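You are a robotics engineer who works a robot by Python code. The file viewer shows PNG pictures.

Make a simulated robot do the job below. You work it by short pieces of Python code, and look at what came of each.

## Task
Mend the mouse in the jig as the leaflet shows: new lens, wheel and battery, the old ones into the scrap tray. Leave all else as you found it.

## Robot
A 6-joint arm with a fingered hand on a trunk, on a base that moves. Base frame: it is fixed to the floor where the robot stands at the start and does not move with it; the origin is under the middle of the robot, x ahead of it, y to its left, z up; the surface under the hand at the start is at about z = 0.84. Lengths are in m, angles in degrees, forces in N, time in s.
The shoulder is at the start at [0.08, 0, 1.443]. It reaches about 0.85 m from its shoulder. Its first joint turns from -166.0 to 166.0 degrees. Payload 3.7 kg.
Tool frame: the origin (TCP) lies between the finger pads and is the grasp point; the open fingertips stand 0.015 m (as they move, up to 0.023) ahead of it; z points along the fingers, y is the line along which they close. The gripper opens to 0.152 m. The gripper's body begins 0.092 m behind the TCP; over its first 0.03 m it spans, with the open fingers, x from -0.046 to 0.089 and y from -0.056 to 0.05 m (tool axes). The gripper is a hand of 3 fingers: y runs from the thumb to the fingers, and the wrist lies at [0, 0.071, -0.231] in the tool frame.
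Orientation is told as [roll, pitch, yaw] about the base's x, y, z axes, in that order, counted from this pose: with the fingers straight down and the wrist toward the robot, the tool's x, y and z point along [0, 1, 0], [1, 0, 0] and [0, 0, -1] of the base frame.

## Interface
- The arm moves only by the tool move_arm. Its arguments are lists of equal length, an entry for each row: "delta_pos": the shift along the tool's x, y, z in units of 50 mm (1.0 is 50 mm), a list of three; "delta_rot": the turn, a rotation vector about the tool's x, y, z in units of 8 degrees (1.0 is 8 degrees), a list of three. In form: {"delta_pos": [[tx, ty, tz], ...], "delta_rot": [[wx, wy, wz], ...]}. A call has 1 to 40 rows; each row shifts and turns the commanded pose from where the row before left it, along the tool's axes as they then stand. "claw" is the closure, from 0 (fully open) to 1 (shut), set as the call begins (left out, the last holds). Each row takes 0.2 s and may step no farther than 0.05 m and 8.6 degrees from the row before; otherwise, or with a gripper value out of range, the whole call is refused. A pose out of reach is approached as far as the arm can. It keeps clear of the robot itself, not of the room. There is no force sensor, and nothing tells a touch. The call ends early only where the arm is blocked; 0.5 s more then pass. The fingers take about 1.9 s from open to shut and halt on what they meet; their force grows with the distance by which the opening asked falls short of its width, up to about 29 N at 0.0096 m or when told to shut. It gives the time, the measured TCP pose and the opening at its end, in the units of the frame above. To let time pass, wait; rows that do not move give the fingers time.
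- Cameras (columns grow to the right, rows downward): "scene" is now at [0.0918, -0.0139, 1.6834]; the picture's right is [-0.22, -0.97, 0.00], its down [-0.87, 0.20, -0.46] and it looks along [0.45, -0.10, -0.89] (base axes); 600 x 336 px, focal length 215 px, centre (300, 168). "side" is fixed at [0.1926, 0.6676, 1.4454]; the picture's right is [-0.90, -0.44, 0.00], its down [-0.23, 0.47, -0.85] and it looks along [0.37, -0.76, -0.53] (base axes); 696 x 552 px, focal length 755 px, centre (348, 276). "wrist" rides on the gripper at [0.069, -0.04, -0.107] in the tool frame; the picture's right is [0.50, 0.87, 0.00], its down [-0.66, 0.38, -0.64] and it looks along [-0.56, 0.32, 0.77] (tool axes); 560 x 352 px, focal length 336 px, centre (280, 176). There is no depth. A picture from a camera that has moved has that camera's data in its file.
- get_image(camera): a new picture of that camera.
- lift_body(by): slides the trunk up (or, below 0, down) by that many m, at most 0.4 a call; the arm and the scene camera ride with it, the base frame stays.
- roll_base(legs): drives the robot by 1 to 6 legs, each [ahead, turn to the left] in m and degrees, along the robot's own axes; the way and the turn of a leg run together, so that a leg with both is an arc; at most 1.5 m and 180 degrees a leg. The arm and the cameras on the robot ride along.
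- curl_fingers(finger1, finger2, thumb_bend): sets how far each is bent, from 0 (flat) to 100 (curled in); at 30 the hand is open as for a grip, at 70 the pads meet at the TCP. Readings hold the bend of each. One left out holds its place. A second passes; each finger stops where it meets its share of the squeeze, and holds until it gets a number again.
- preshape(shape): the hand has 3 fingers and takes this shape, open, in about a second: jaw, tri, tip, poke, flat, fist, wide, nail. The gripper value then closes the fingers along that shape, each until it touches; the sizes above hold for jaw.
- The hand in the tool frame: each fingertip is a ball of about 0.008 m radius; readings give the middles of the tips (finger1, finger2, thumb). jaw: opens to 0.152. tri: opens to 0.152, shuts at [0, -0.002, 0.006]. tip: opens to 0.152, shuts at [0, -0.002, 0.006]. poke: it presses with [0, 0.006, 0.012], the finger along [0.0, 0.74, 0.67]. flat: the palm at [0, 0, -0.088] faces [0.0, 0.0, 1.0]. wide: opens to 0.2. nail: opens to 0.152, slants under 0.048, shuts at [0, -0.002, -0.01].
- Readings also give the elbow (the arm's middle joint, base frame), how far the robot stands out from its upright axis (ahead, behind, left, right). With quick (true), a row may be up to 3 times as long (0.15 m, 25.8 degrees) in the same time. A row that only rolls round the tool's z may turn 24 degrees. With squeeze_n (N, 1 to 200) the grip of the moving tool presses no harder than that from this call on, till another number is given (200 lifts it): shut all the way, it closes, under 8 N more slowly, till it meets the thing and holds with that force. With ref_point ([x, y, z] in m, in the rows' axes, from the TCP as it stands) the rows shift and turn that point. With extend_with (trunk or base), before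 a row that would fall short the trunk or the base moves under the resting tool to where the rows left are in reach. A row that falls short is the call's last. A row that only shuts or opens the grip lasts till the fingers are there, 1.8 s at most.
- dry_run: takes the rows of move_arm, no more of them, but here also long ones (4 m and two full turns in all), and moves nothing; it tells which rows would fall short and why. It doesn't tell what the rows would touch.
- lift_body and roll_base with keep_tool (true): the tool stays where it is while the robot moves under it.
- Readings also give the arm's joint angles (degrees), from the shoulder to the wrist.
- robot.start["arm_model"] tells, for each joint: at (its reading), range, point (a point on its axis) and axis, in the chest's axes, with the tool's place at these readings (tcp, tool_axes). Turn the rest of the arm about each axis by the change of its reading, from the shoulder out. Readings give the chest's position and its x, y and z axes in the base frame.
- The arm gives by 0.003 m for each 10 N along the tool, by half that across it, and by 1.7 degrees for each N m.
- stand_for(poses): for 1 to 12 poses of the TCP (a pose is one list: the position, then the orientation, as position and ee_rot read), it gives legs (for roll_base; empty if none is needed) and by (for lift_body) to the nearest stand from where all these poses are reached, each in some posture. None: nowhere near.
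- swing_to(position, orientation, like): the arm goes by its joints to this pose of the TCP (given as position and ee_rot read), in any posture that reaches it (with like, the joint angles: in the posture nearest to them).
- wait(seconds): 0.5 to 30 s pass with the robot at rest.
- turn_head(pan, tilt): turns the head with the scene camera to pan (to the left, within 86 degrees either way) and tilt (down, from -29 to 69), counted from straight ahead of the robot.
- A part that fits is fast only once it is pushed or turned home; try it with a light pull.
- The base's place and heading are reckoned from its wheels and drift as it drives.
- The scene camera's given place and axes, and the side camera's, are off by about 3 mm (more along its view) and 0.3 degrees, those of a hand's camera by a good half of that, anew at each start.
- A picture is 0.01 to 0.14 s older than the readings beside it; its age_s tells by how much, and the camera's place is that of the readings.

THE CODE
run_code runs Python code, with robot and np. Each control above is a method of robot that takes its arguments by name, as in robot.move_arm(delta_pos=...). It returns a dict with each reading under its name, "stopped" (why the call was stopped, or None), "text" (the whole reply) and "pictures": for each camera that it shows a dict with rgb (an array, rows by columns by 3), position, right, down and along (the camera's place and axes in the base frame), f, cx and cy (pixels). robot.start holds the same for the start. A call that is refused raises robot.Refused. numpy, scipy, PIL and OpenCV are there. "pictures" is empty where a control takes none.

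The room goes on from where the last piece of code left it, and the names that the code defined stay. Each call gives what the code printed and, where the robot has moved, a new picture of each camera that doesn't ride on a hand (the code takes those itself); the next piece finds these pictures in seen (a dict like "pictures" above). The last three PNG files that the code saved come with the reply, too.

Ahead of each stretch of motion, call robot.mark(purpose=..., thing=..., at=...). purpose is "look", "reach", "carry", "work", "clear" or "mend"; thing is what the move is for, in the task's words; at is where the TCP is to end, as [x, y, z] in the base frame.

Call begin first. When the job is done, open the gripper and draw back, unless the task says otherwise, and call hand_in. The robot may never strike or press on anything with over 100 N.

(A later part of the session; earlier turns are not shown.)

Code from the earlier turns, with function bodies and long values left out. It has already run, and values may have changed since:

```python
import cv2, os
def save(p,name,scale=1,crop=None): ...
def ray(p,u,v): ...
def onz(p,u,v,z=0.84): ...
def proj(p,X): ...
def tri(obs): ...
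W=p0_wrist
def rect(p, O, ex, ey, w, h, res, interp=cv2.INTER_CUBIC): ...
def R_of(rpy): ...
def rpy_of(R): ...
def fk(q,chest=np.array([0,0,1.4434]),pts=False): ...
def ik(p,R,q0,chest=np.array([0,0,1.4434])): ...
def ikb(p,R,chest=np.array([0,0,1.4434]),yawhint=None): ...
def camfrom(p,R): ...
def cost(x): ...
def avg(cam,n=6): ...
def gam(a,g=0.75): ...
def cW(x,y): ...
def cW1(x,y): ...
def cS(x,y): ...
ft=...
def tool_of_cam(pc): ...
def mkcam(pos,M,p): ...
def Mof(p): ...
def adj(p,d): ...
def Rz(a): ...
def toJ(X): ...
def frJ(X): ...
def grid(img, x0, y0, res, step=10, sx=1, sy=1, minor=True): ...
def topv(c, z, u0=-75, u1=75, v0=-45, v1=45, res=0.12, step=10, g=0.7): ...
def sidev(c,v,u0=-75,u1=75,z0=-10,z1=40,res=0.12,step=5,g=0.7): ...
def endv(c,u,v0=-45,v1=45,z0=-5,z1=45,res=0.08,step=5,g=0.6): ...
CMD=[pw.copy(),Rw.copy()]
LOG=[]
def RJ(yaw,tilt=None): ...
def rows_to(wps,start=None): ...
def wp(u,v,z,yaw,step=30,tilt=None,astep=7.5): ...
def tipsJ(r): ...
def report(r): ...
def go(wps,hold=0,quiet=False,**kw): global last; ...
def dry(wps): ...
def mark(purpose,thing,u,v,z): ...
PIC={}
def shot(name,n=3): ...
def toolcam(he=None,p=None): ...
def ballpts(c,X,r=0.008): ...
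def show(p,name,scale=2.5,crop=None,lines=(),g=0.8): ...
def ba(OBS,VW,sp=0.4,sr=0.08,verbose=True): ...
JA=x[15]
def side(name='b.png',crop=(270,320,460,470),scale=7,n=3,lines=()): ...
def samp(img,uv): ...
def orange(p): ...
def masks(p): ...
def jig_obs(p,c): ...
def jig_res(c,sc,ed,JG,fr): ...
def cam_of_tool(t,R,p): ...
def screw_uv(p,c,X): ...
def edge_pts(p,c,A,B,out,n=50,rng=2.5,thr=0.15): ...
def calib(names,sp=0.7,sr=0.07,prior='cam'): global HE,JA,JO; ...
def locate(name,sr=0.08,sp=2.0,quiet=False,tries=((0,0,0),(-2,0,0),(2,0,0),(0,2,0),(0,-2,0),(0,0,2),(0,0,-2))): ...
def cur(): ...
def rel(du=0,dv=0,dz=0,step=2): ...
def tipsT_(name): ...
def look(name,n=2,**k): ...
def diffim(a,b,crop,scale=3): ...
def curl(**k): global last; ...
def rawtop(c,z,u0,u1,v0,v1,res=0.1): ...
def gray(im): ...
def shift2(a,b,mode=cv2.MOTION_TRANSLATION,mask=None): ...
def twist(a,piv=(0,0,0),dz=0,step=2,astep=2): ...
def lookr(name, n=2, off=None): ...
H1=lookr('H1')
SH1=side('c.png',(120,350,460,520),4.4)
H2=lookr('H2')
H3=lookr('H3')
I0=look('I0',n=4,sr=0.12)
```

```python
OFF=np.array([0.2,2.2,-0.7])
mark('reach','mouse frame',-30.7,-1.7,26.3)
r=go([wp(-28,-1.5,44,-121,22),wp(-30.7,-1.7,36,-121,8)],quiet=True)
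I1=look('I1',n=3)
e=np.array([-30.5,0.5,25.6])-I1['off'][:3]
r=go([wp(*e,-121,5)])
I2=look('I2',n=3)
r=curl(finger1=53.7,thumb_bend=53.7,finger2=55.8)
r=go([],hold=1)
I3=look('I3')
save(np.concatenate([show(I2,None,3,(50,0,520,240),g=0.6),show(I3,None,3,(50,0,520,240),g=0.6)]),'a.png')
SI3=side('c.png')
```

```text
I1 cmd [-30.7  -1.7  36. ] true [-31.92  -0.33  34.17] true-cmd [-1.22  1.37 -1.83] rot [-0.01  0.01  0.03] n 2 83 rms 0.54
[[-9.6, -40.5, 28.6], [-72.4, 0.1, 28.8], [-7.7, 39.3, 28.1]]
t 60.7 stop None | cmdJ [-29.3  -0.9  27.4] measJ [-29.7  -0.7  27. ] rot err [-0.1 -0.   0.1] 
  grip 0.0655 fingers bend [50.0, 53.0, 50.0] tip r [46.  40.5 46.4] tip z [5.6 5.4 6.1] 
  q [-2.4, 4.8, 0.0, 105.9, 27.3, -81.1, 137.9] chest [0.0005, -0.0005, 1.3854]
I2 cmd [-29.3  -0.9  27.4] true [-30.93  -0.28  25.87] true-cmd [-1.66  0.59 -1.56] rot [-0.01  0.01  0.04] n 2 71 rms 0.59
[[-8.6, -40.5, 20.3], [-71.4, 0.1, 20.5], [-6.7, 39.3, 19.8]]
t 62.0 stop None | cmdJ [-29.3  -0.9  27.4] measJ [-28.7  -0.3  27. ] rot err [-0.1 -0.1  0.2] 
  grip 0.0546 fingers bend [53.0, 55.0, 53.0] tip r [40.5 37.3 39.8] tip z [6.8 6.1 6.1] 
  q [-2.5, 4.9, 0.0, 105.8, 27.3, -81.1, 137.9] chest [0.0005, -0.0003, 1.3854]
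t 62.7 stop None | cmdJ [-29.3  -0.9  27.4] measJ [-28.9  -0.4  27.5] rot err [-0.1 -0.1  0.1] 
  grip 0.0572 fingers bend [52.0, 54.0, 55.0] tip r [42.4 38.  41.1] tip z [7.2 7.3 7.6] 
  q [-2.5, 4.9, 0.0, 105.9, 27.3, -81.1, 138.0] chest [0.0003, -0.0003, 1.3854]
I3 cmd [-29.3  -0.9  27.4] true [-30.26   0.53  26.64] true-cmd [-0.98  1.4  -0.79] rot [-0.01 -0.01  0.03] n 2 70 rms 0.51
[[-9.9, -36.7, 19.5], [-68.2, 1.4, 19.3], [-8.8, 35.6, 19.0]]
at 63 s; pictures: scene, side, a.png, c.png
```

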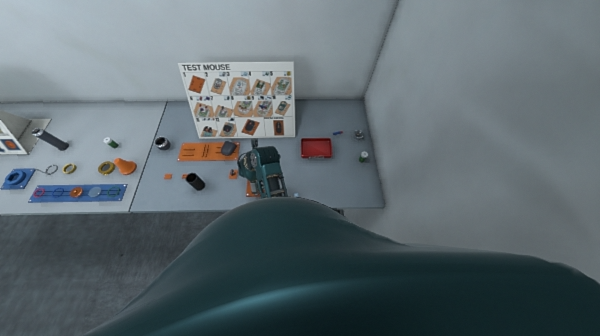

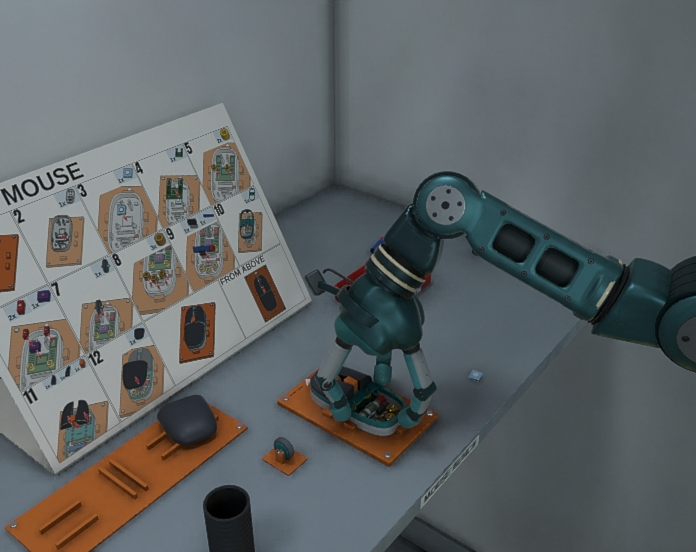

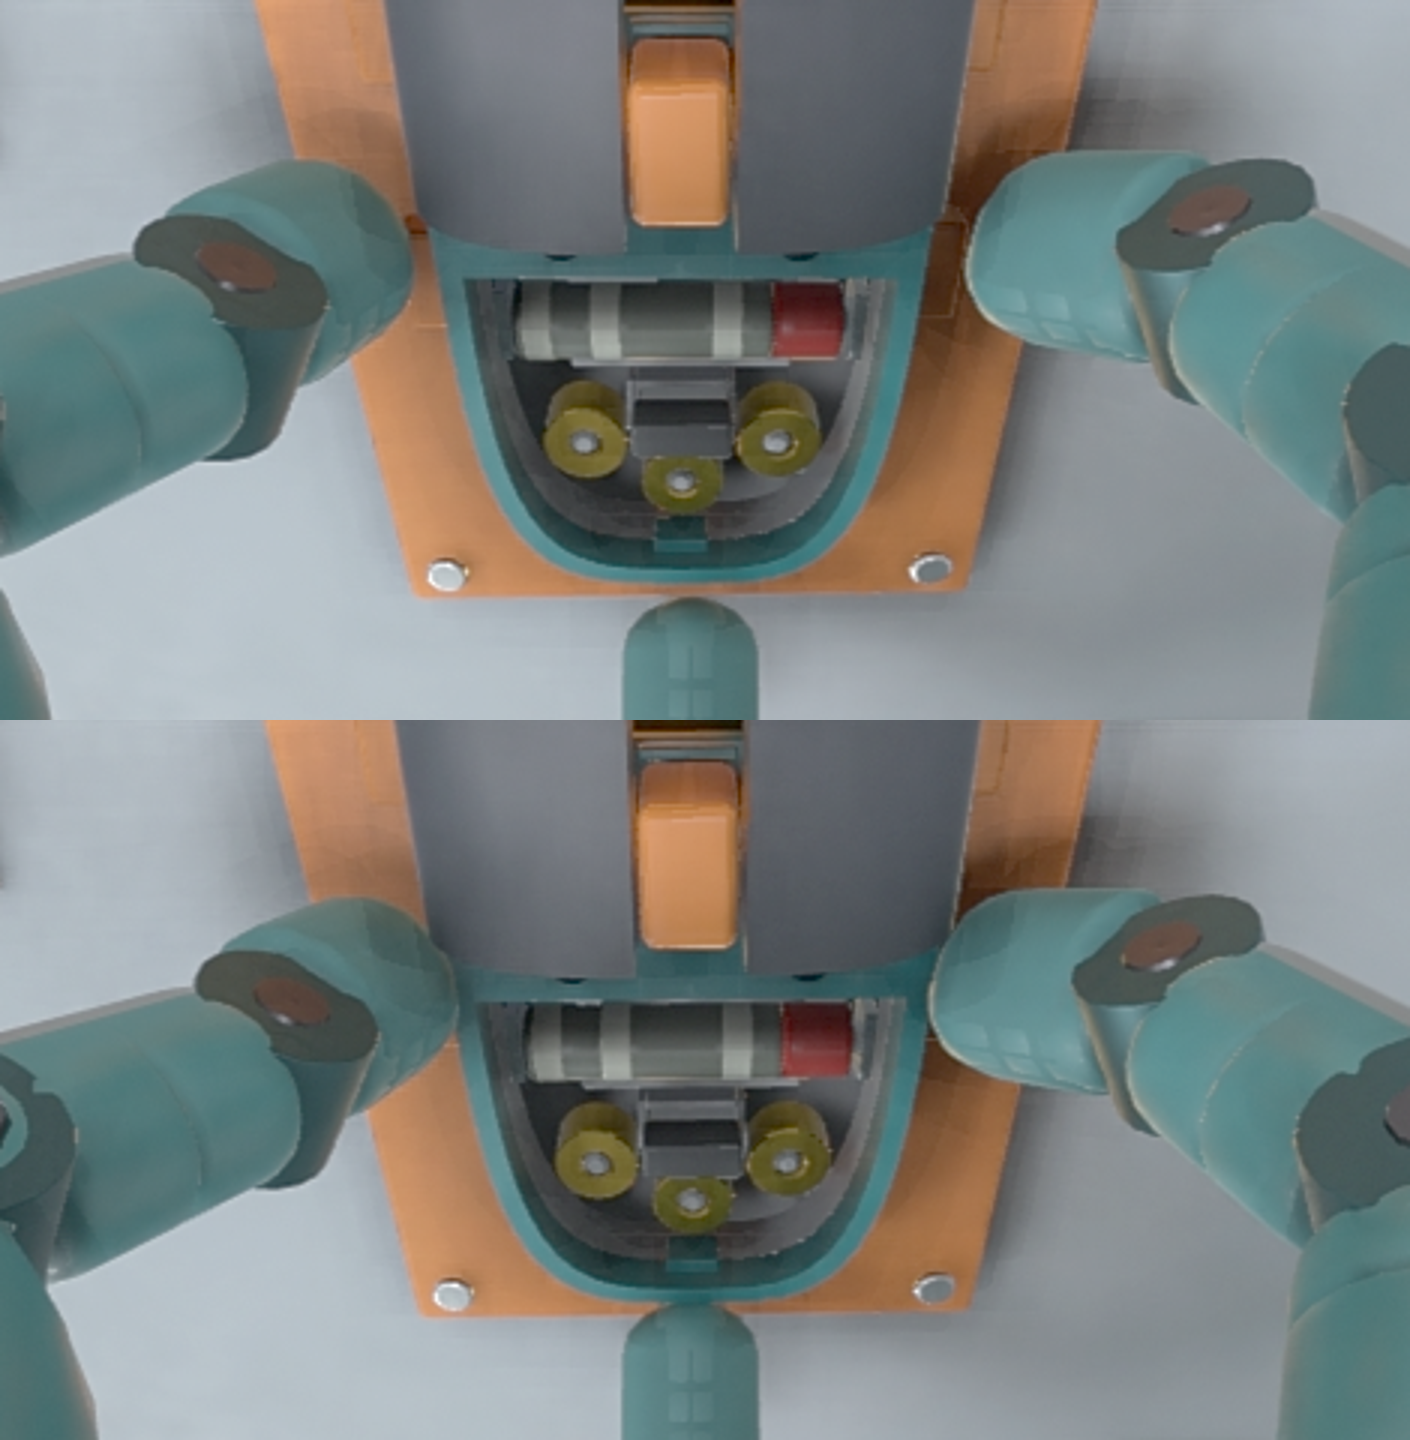

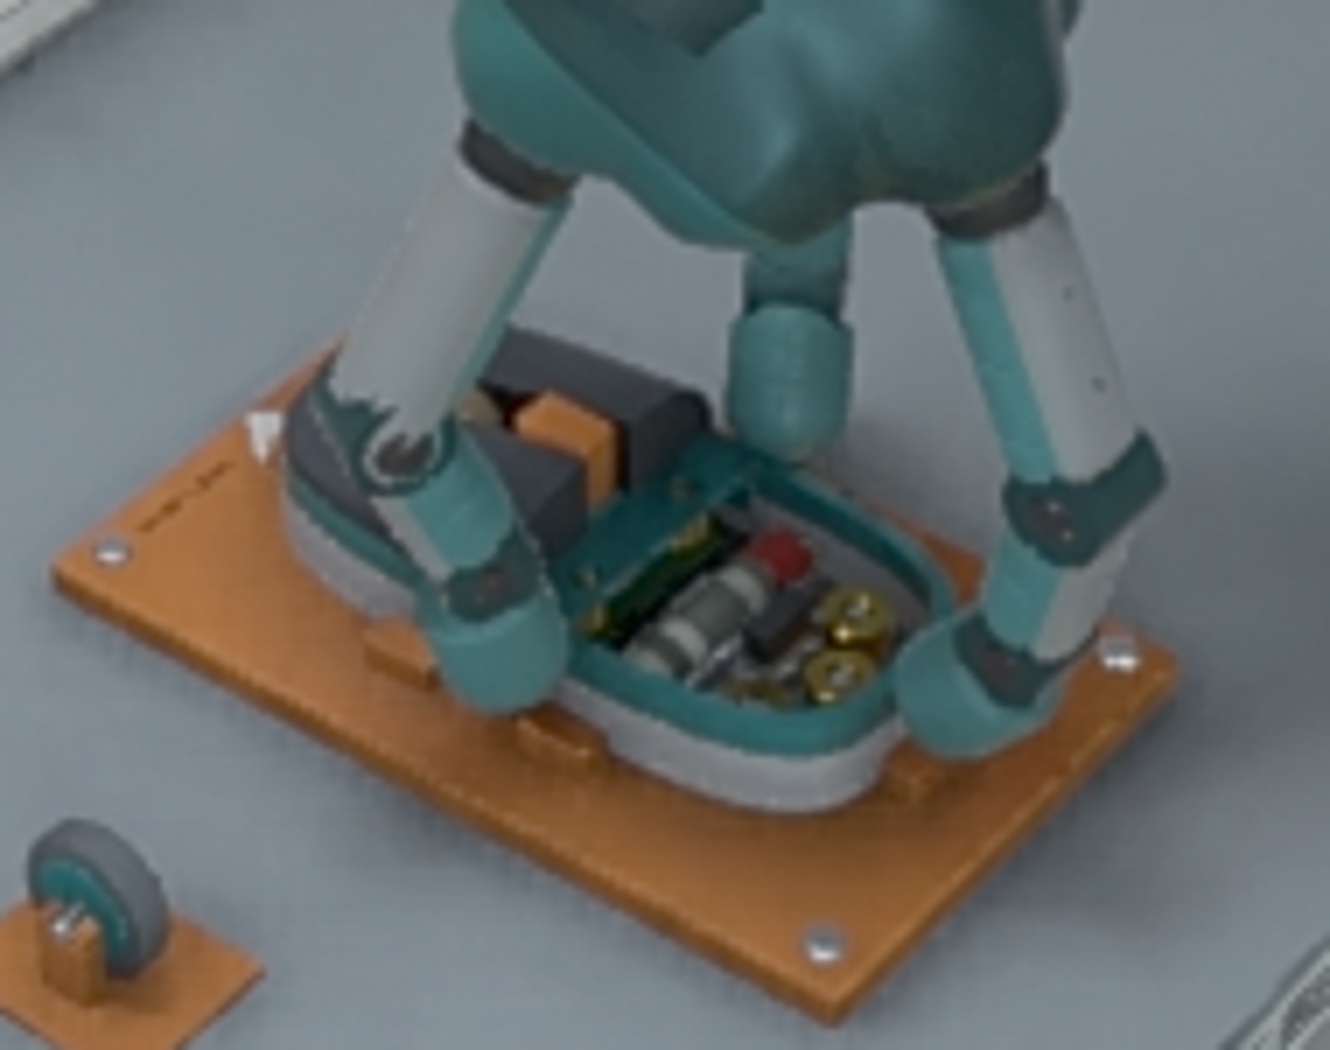

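```python
r=curl(finger1=54.4,thumb_bend=54.4,finger2=56.4)
r=go([],hold=1)
I4=look('I4')
r=go([],hold=1)
show(I4,'a.png',3,(50,0,520,240),g=0.6)
SI4=side('c.png')
```

```text
t 63.8 stop None | cmdJ [-29.3  -0.9  27.4] measJ [-28.4  -1.3  28.3] rot err [-0.2 -0.1  0.1] 
  grip 0.0552 fingers bend [55.0, 57.0, 54.0] tip r [37.3 32.2 43.7] tip z [6.5 4.3 7.8] 
  q [-2.5, 4.9, 0.0, 106.0, 27.1, -81.3, 138.1] chest [-0.0006, 0.0003, 1.3849]
t 64.0 stop None | cmdJ [-29.3  -0.9  27.4] measJ [-28.4  -1.3  28.5] rot err [-0.2 -0.1  0.1] 
  grip 0.0551 fingers bend [55.0, 58.0, 54.0] tip r [37.3 32.2 43.7] tip z [6.5 4.3 7.8] 
  q [-2.5, 4.9, 0.0, 106.0, 27.1, -81.3, 138.1] chest [-0.0006, 0.0003, 1.3849]
I4 cmd [-29.3  -0.9  27.4] true [-30.76  -0.54  27.37] true-cmd [-1.49  0.33 -0.06] rot [-0.07 -0.   -0.02] n 2 71 rms 0.5
[[-13.2, -33.4, 20.9], [-63.0, 0.0, 23.1], [-8.3, 37.0, 19.5]]
t 64.3 stop None | cmdJ [-29.3  -0.9  27.4] measJ [-28.4  -1.3  28.6] rot err [-0.3 -0.1  0.1] 
  grip 0.0552 fingers bend [55.0, 58.0, 54.0] tip r [37.3 32.2 43.7] tip z [6.5 4.3 7.8] 
  q [-2.5, 4.9, 0.0, 106.0, 27.1, -81.3, 138.1] chest [-0.0006, 0.0003, 1.3848]
at 64 s; pictures: scene, side, a.png, c.png
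```

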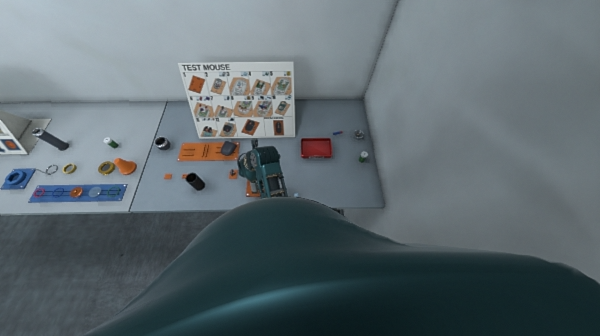

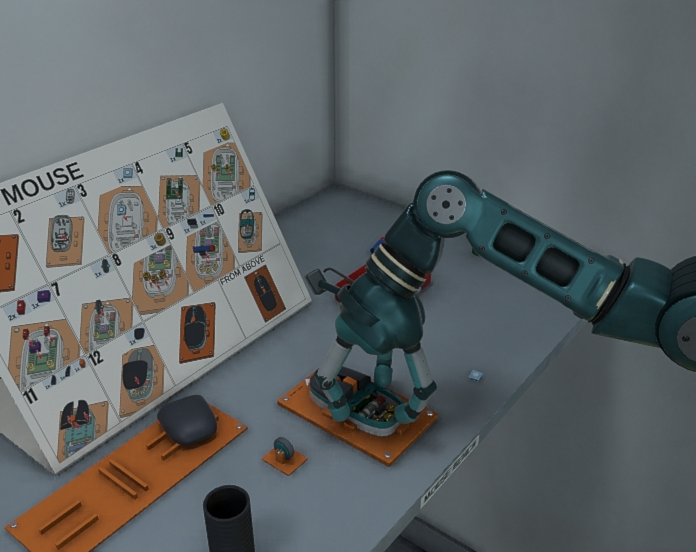

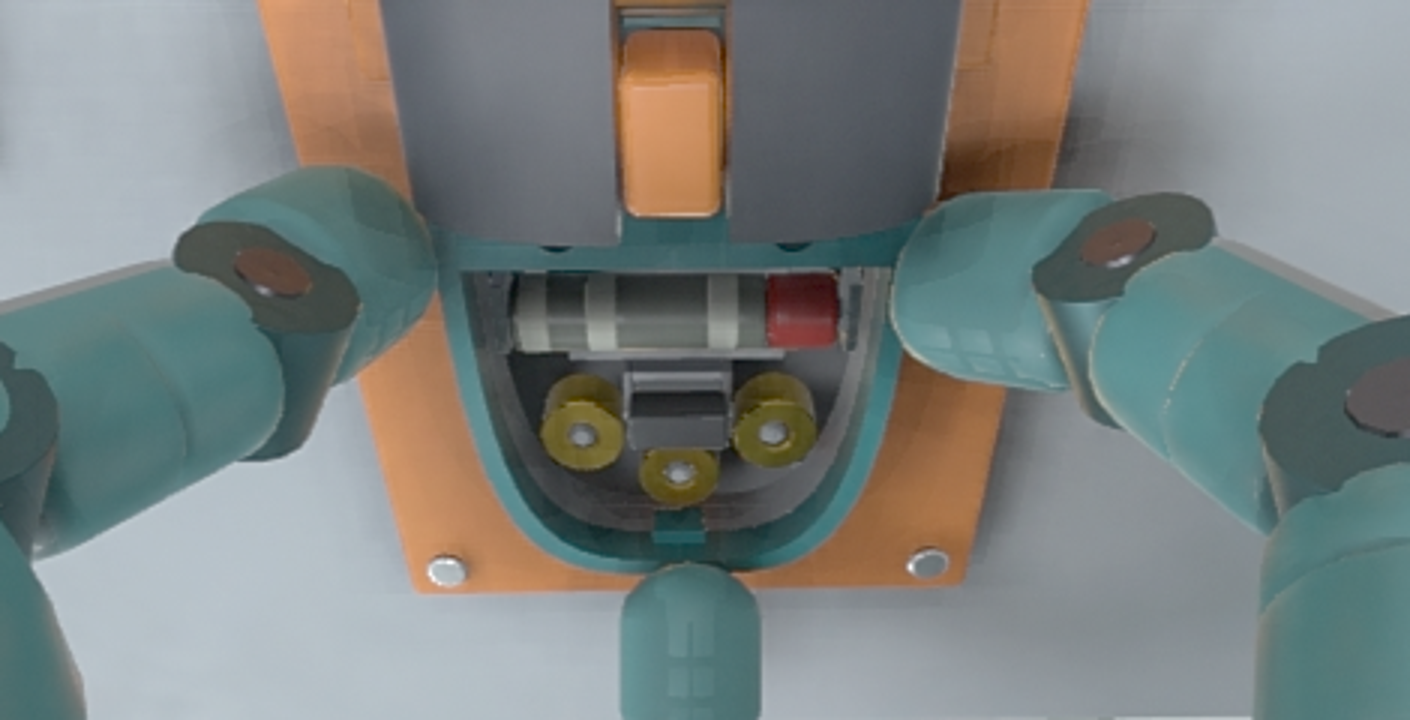

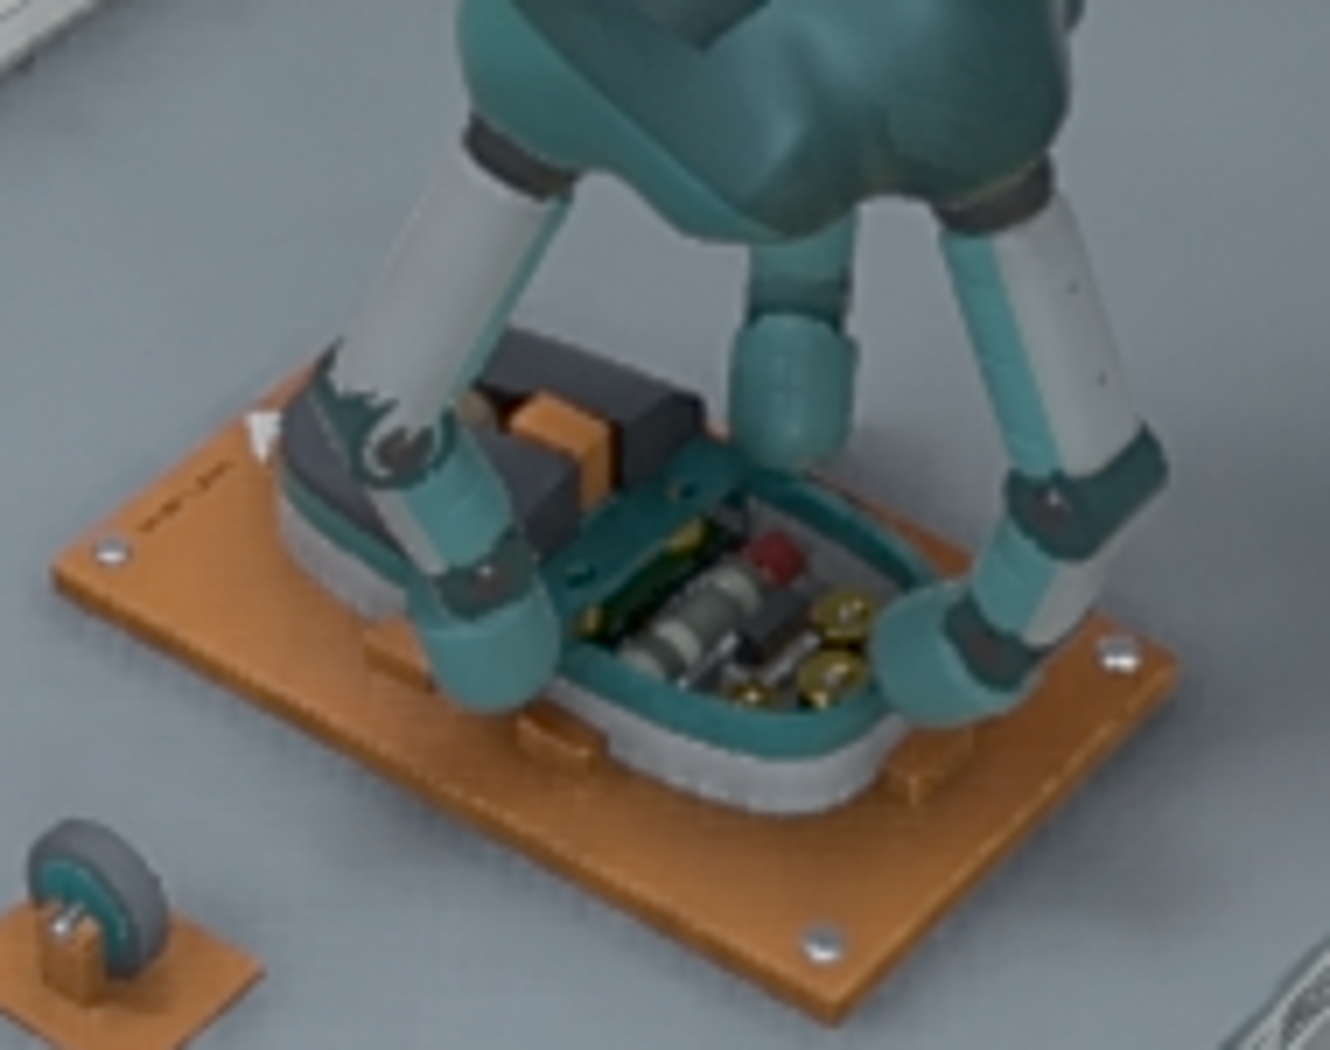

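```python
def sweep(names,u0,u1,v0,v1,zs,res=0.2):
    out=[]
    for z in zs:
        ims=[gray(rawtop(PIC[n]['cam'] if isinstance(n,str) else n,z,u0,u1,v0,v1,res)) for n in names]
        ims=[cv2.GaussianBlur(a,(0,0),0.3/res)-cv2.GaussianBlur(a,(0,0),2/res) for a in ims]
        ims=[(a-a.mean())/a.std() for a in ims]
        out.append(np.mean([(ims[0]*b).mean() for b in ims[1:]]))
    i=int(np.argmax(out));return zs[i],round(out[i],2)
zs=np.arange(-4,36,0.25)
print('rear rim',sweep(['I0','I1','I2'],-63,-55.5,-16,16,np.arange(12,22,0.25)))
print('bridge edge',sweep(['I0','I1','I2'],-12,-8,-24,24,np.arange(12,22,0.25)))
print('weight L top',sweep(['I0','I1','I2'],-46,-36,9,20,np.arange(2,18,0.25)))
print('weight R top',sweep(['I0','I1','I2'],-46,-36,-18,-8,np.arange(2,18,0.25)))
print('dpi',sweep(['I0','I1','I2'],1,18,-6,6,np.arange(28,40,0.25)))
Ss=adj(SH1,np.zeros(6))
save(np.concatenate([topv(I0['cam'],17,-70,20,-35,35,0.13,5,0.55),topv(I2['cam'],17,-70,20,-35,35,0.13,5,0.55)],1),'a.png')
save(np.concatenate([sidev(SH1,29.3,-70,70,-8,32,0.1),sidev(W['cam'],29.3,-70,70,-8,32,0.1)]),'b.png')
print(toJ(SH1['position']),toJ(W['cam']['position']),[np.round(proj(SH1,frJ([a*74.2,b*42.1,0])),1) for a,b in[(-1,1),(-1,-1),(1,1),(1,-1)]],[np.round(ft[k][2][1:],1) for k in['NL','NR','FL','FR']])
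```

```text
rear rim (np.float64(13.75), np.float32(0.93))
bridge edge (np.float64(16.0), np.float32(0.74))
weight L top (np.float64(4.25), np.float32(0.77))
weight R top (np.float64(8.25), np.float32(0.84))
dpi (np.float64(31.0), np.float32(0.9))
[-401.7232  536.6865  596.005 ] [-28.9509 264.0778 340.0838] [array([387.7, 455.4]), array([429.8, 413.7]), array([285.4, 398.9]), array([330.2, 363.9])] [array([387.4, 454.8]), array([429.8, 413.6]), array([286. , 398.8]), array([330.2, 364.2])]
at 64 s; pictures: a.png, b.png
```

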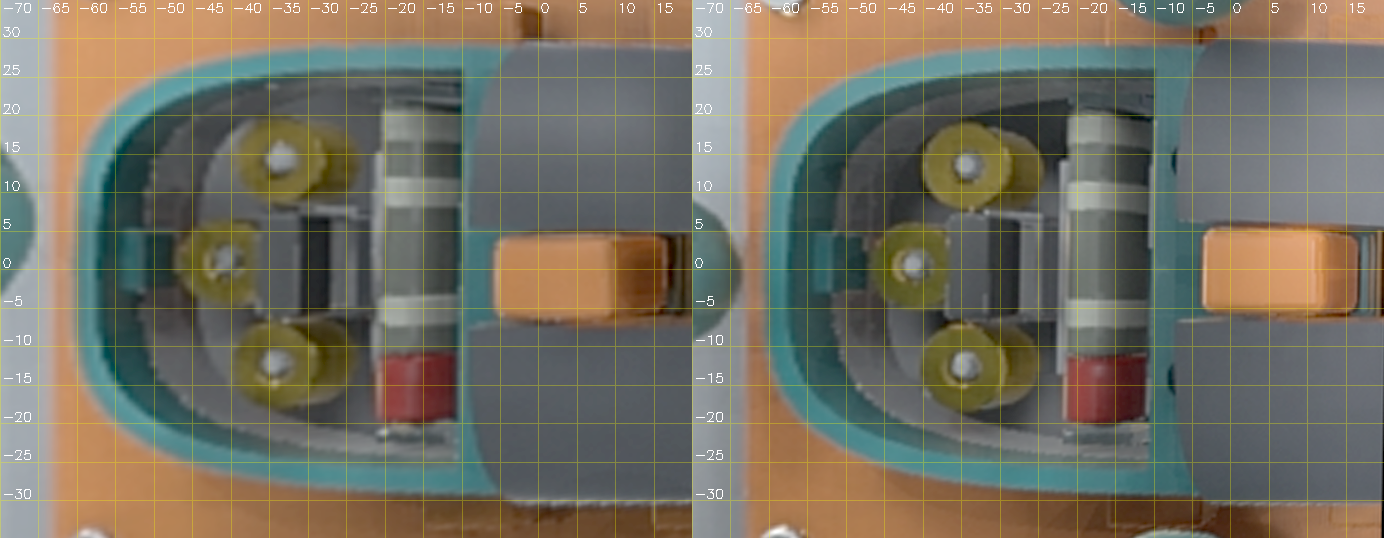

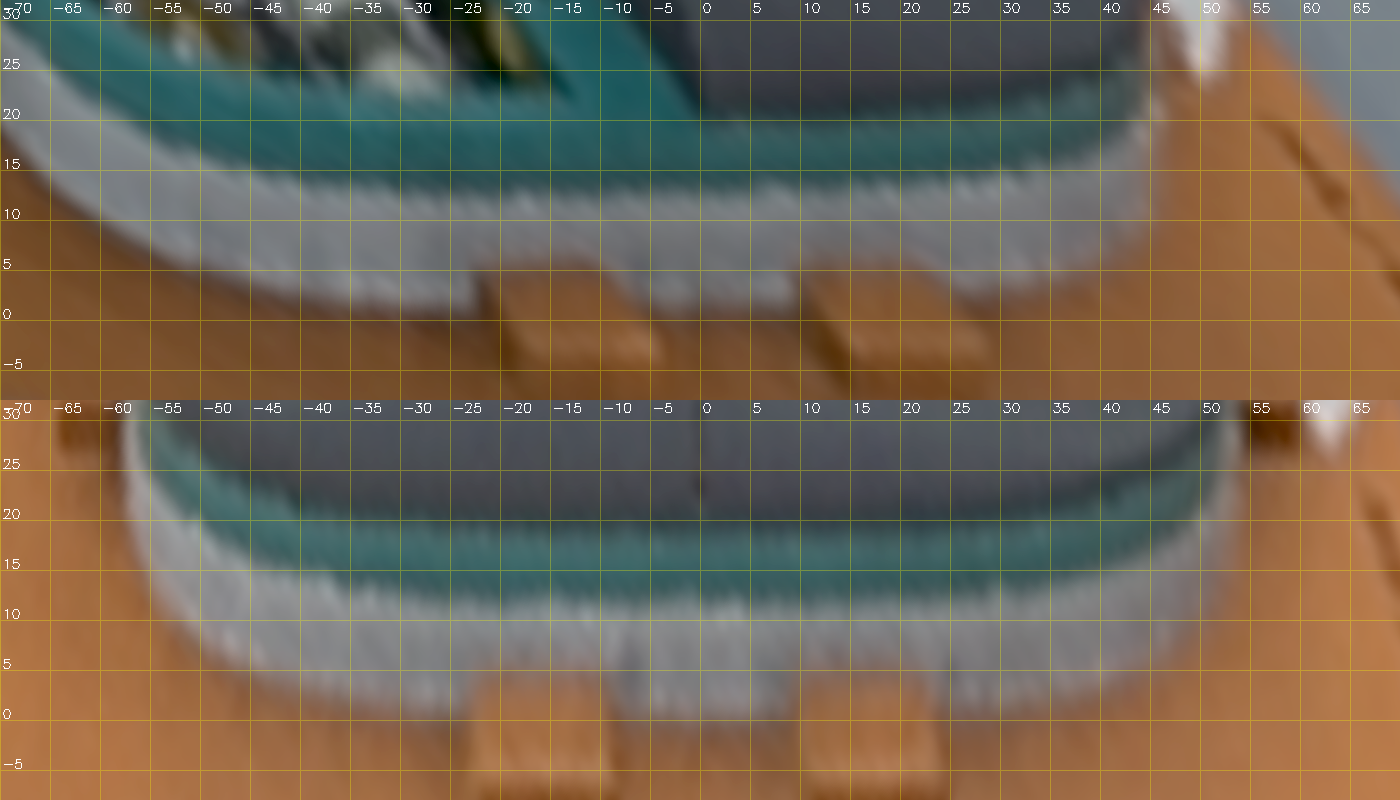

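```python
mark('mend','mouse frame',-29.3,-0.5,24.2)
r=curl(finger1=49.8,thumb_bend=49.8,finger2=52.8)
r=go([wp(-29.0,-0.4,24.2,-121,3.3)])
I5=look('I5')
r=curl(finger1=53.3,thumb_bend=53.3,finger2=55.3)
r=go([],hold=2)
I6=look('I6')
save(np.concatenate([show(I5,None,3,(50,0,520,240),g=0.6),show(I6,None,3,(50,0,520,240),g=0.6)]),'a.png')
SI6=side('c.png')
```

```text
t 65.3 stop None | cmdJ [-29.3  -0.9  27.4] measJ [-28.3   0.1  27. ] rot err [-0.1 -0.1  0.1] 
  grip 0.0687 fingers bend [49.0, 52.0, 49.0] tip r [49.8 42.1 48. ] tip z [5.7 5.9 5.2] 
  q [-2.4, 4.9, 0.0, 105.8, 27.3, -81.1, 137.9] chest [-0.0005, -0.001, 1.3845]
t 65.8 stop None | cmdJ [-29.   -0.4  24.2] measJ [-28.2  -1.7  23.1] rot err [-0.1 -0.   0.1] 
  grip 0.0684 fingers bend [49.0, 52.0, 49.0] tip r [48.4 42.1 48. ] tip z [5.9 5.9 5.2] 
  q [-2.5, 4.8, 0.0, 105.2, 27.3, -80.5, 137.6] chest [-0.0005, -0.001, 1.3845]
I5 cmd [-29.   -0.4  24.2] true [-30.1    0.43  22.82] true-cmd [-1.1   0.83 -1.38] rot [-0.01  0.    0.01] n 2 72 rms 0.53
[[-6.3, -41.7, 16.9], [-72.2, 1.1, 16.9], [-5.9, 41.9, 17.6]]
t 67.0 stop None | cmdJ [-29.   -0.4  24.2] measJ [-28.1  -1.6  23.6] rot err [-0.1 -0.2  0.1] 
  grip 0.0557 fingers bend [53.0, 55.0, 54.0] tip r [41.7 37.7 40.1] tip z [6.6 5.8 7. ] 
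  q [-2.5, 4.8, 0.0, 105.3, 27.3, -80.5, 137.6] chest [-0.0006, -0.0009, 1.3845]
t 67.5 stop None | cmdJ [-29.   -0.4  24.2] measJ [-28.1  -1.7  23.5] rot err [-0.1 -0.2  0.1] 
  grip 0.0555 fingers bend [53.0, 55.0, 54.0] tip r [39.9 37.7 40.1] tip z [7.2 5.8 7. ] 
  q [-2.5, 4.8, 0.0, 105.3, 27.3, -80.5, 137.6] chest [-0.0005, -0.0009, 1.3845]
I6 cmd [-29.   -0.4  24.2] true [-30.     0.49  23.14] true-cmd [-1.    0.89 -1.06] rot [-0.03 -0.01  0.02] n 2 68 rms 0.59
[[-10.4, -34.3, 16.0], [-67.7, 1.0, 17.3], [-9.7, 35.1, 16.1]]
at 68 s; pictures: scene, side, a.png, c.png
```

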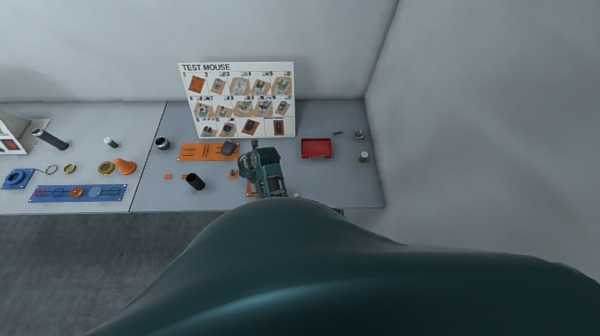

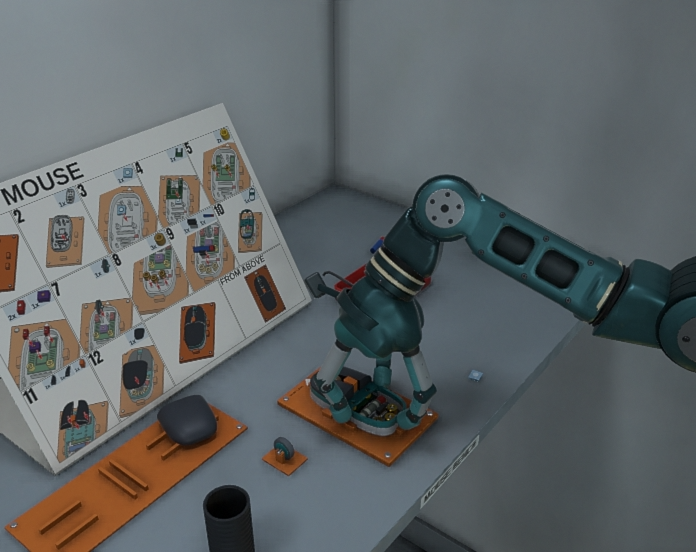

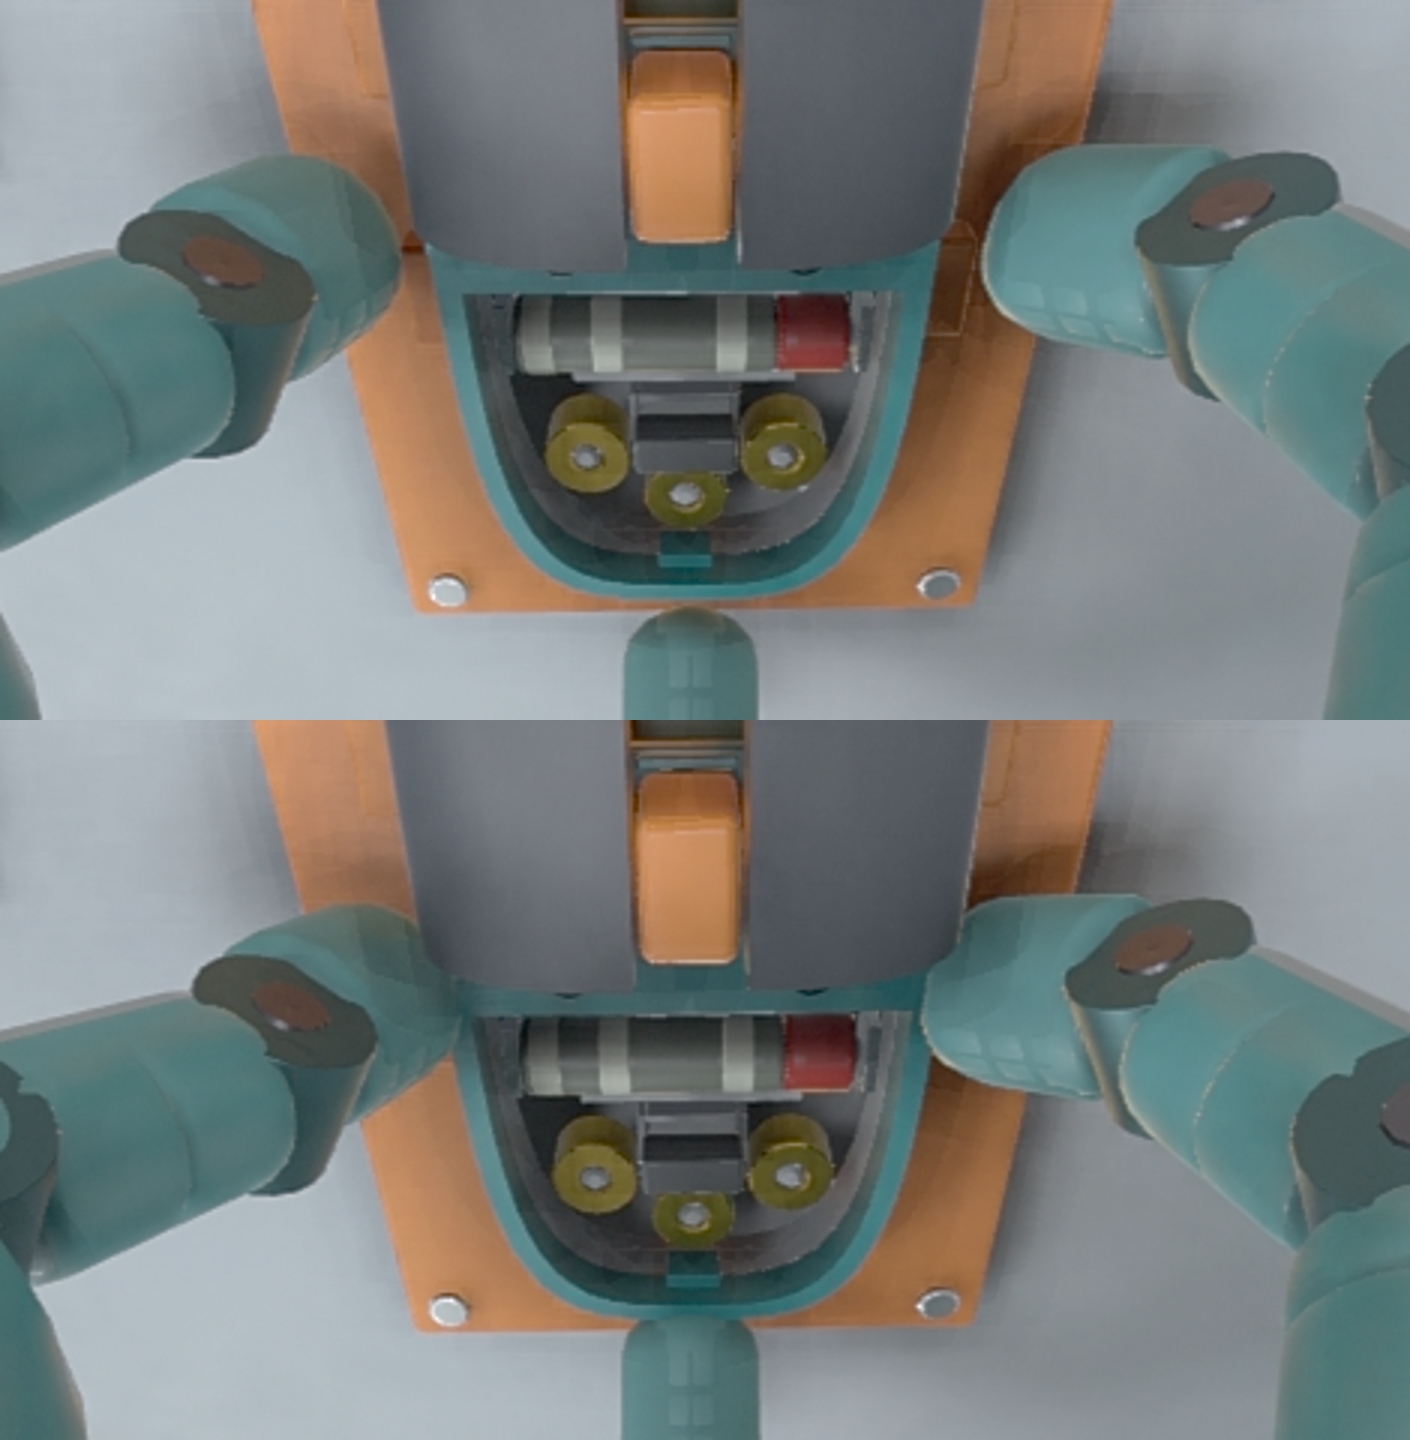

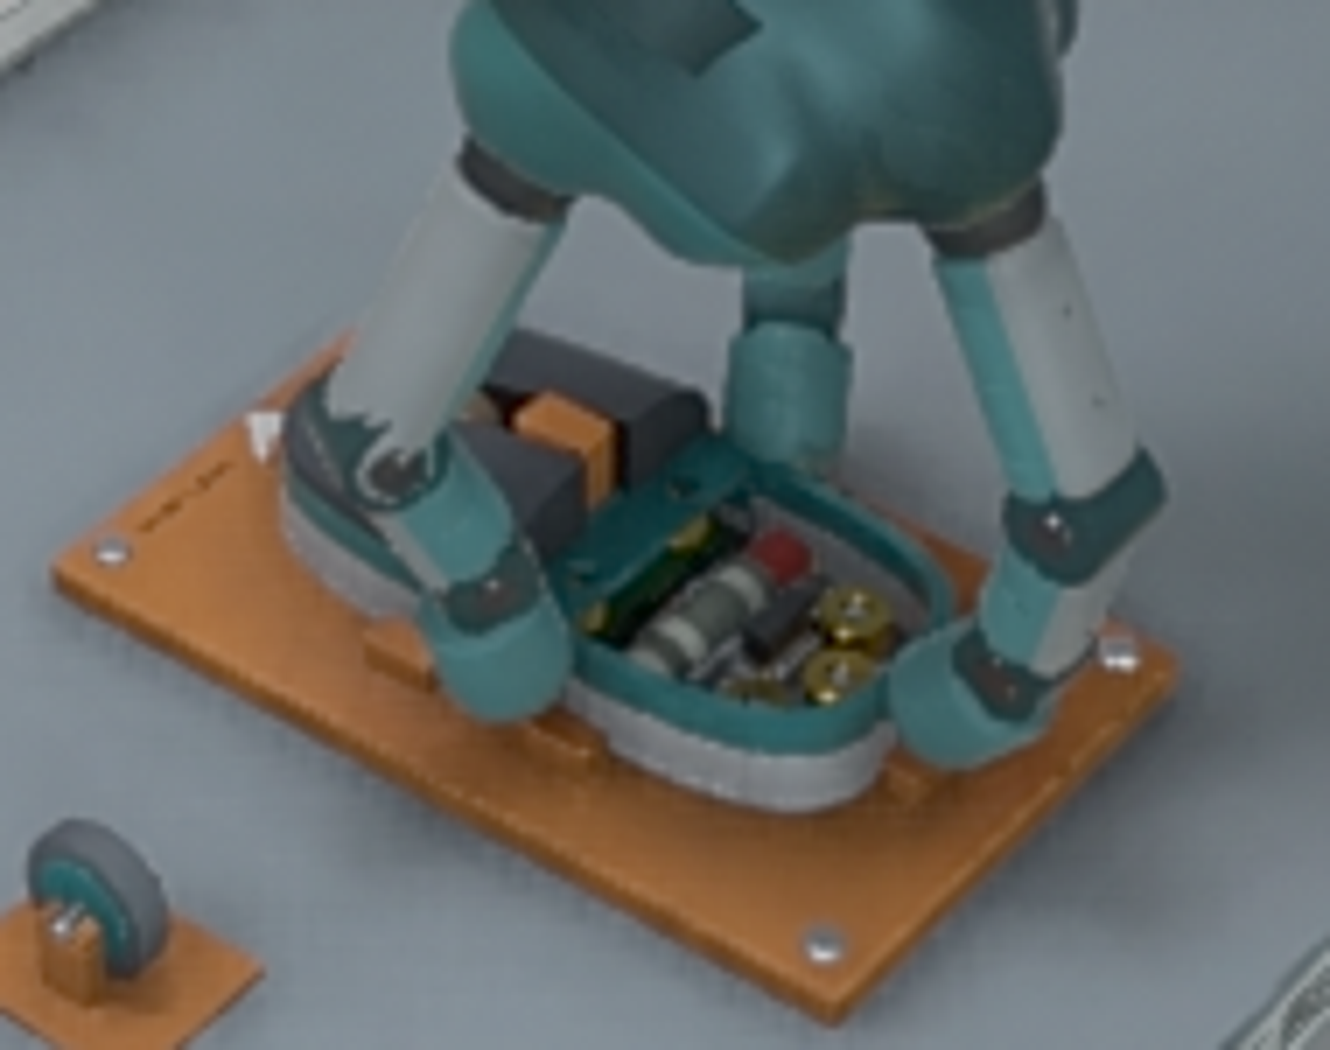

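```python
mark('work','mouse frame',-29,1.7,26)
r=go([twist(-4,(0,0,0),dz=1.8,astep=1.0)])
I7=look('I7',sr=0.4)
save(np.concatenate([show(I6,None,3,(50,0,520,240),g=0.6),show(I7,None,3,(50,0,520,240),g=0.6)]),'a.png')
SI7=side('c.png')
save(diffim(SI6,SI7,(270,345,450,470),7),'b.png')
```

```text
t 68.6 stop None | cmdJ [-29.    1.6  26. ] measJ [-28.7   1.6  25.5] rot err [-0.2  0.1  0.6] 
  grip 0.0553 fingers bend [53.0, 55.0, 54.0] tip r [39.9 36.3 40.1] tip z [7.2 5.5 7. ] 
  q [-3.4, 4.5, 0.0, 106.0, 24.9, -79.1, 141.8] chest [-0.0005, -0.001, 1.3845]
I7 cmd [-29.    1.6  26. ] true [-30.42   2.49  24.5 ] true-cmd [-1.46  0.87 -1.5 ] rot [-0.08  0.11  0.46] n 2 65 rms 0.58
[[-13.0, -33.4, 17.3], [-66.6, 5.4, 19.1], [-8.0, 35.7, 17.4]]
at 69 s; pictures: scene, side, a.png, c.png, b.png
```

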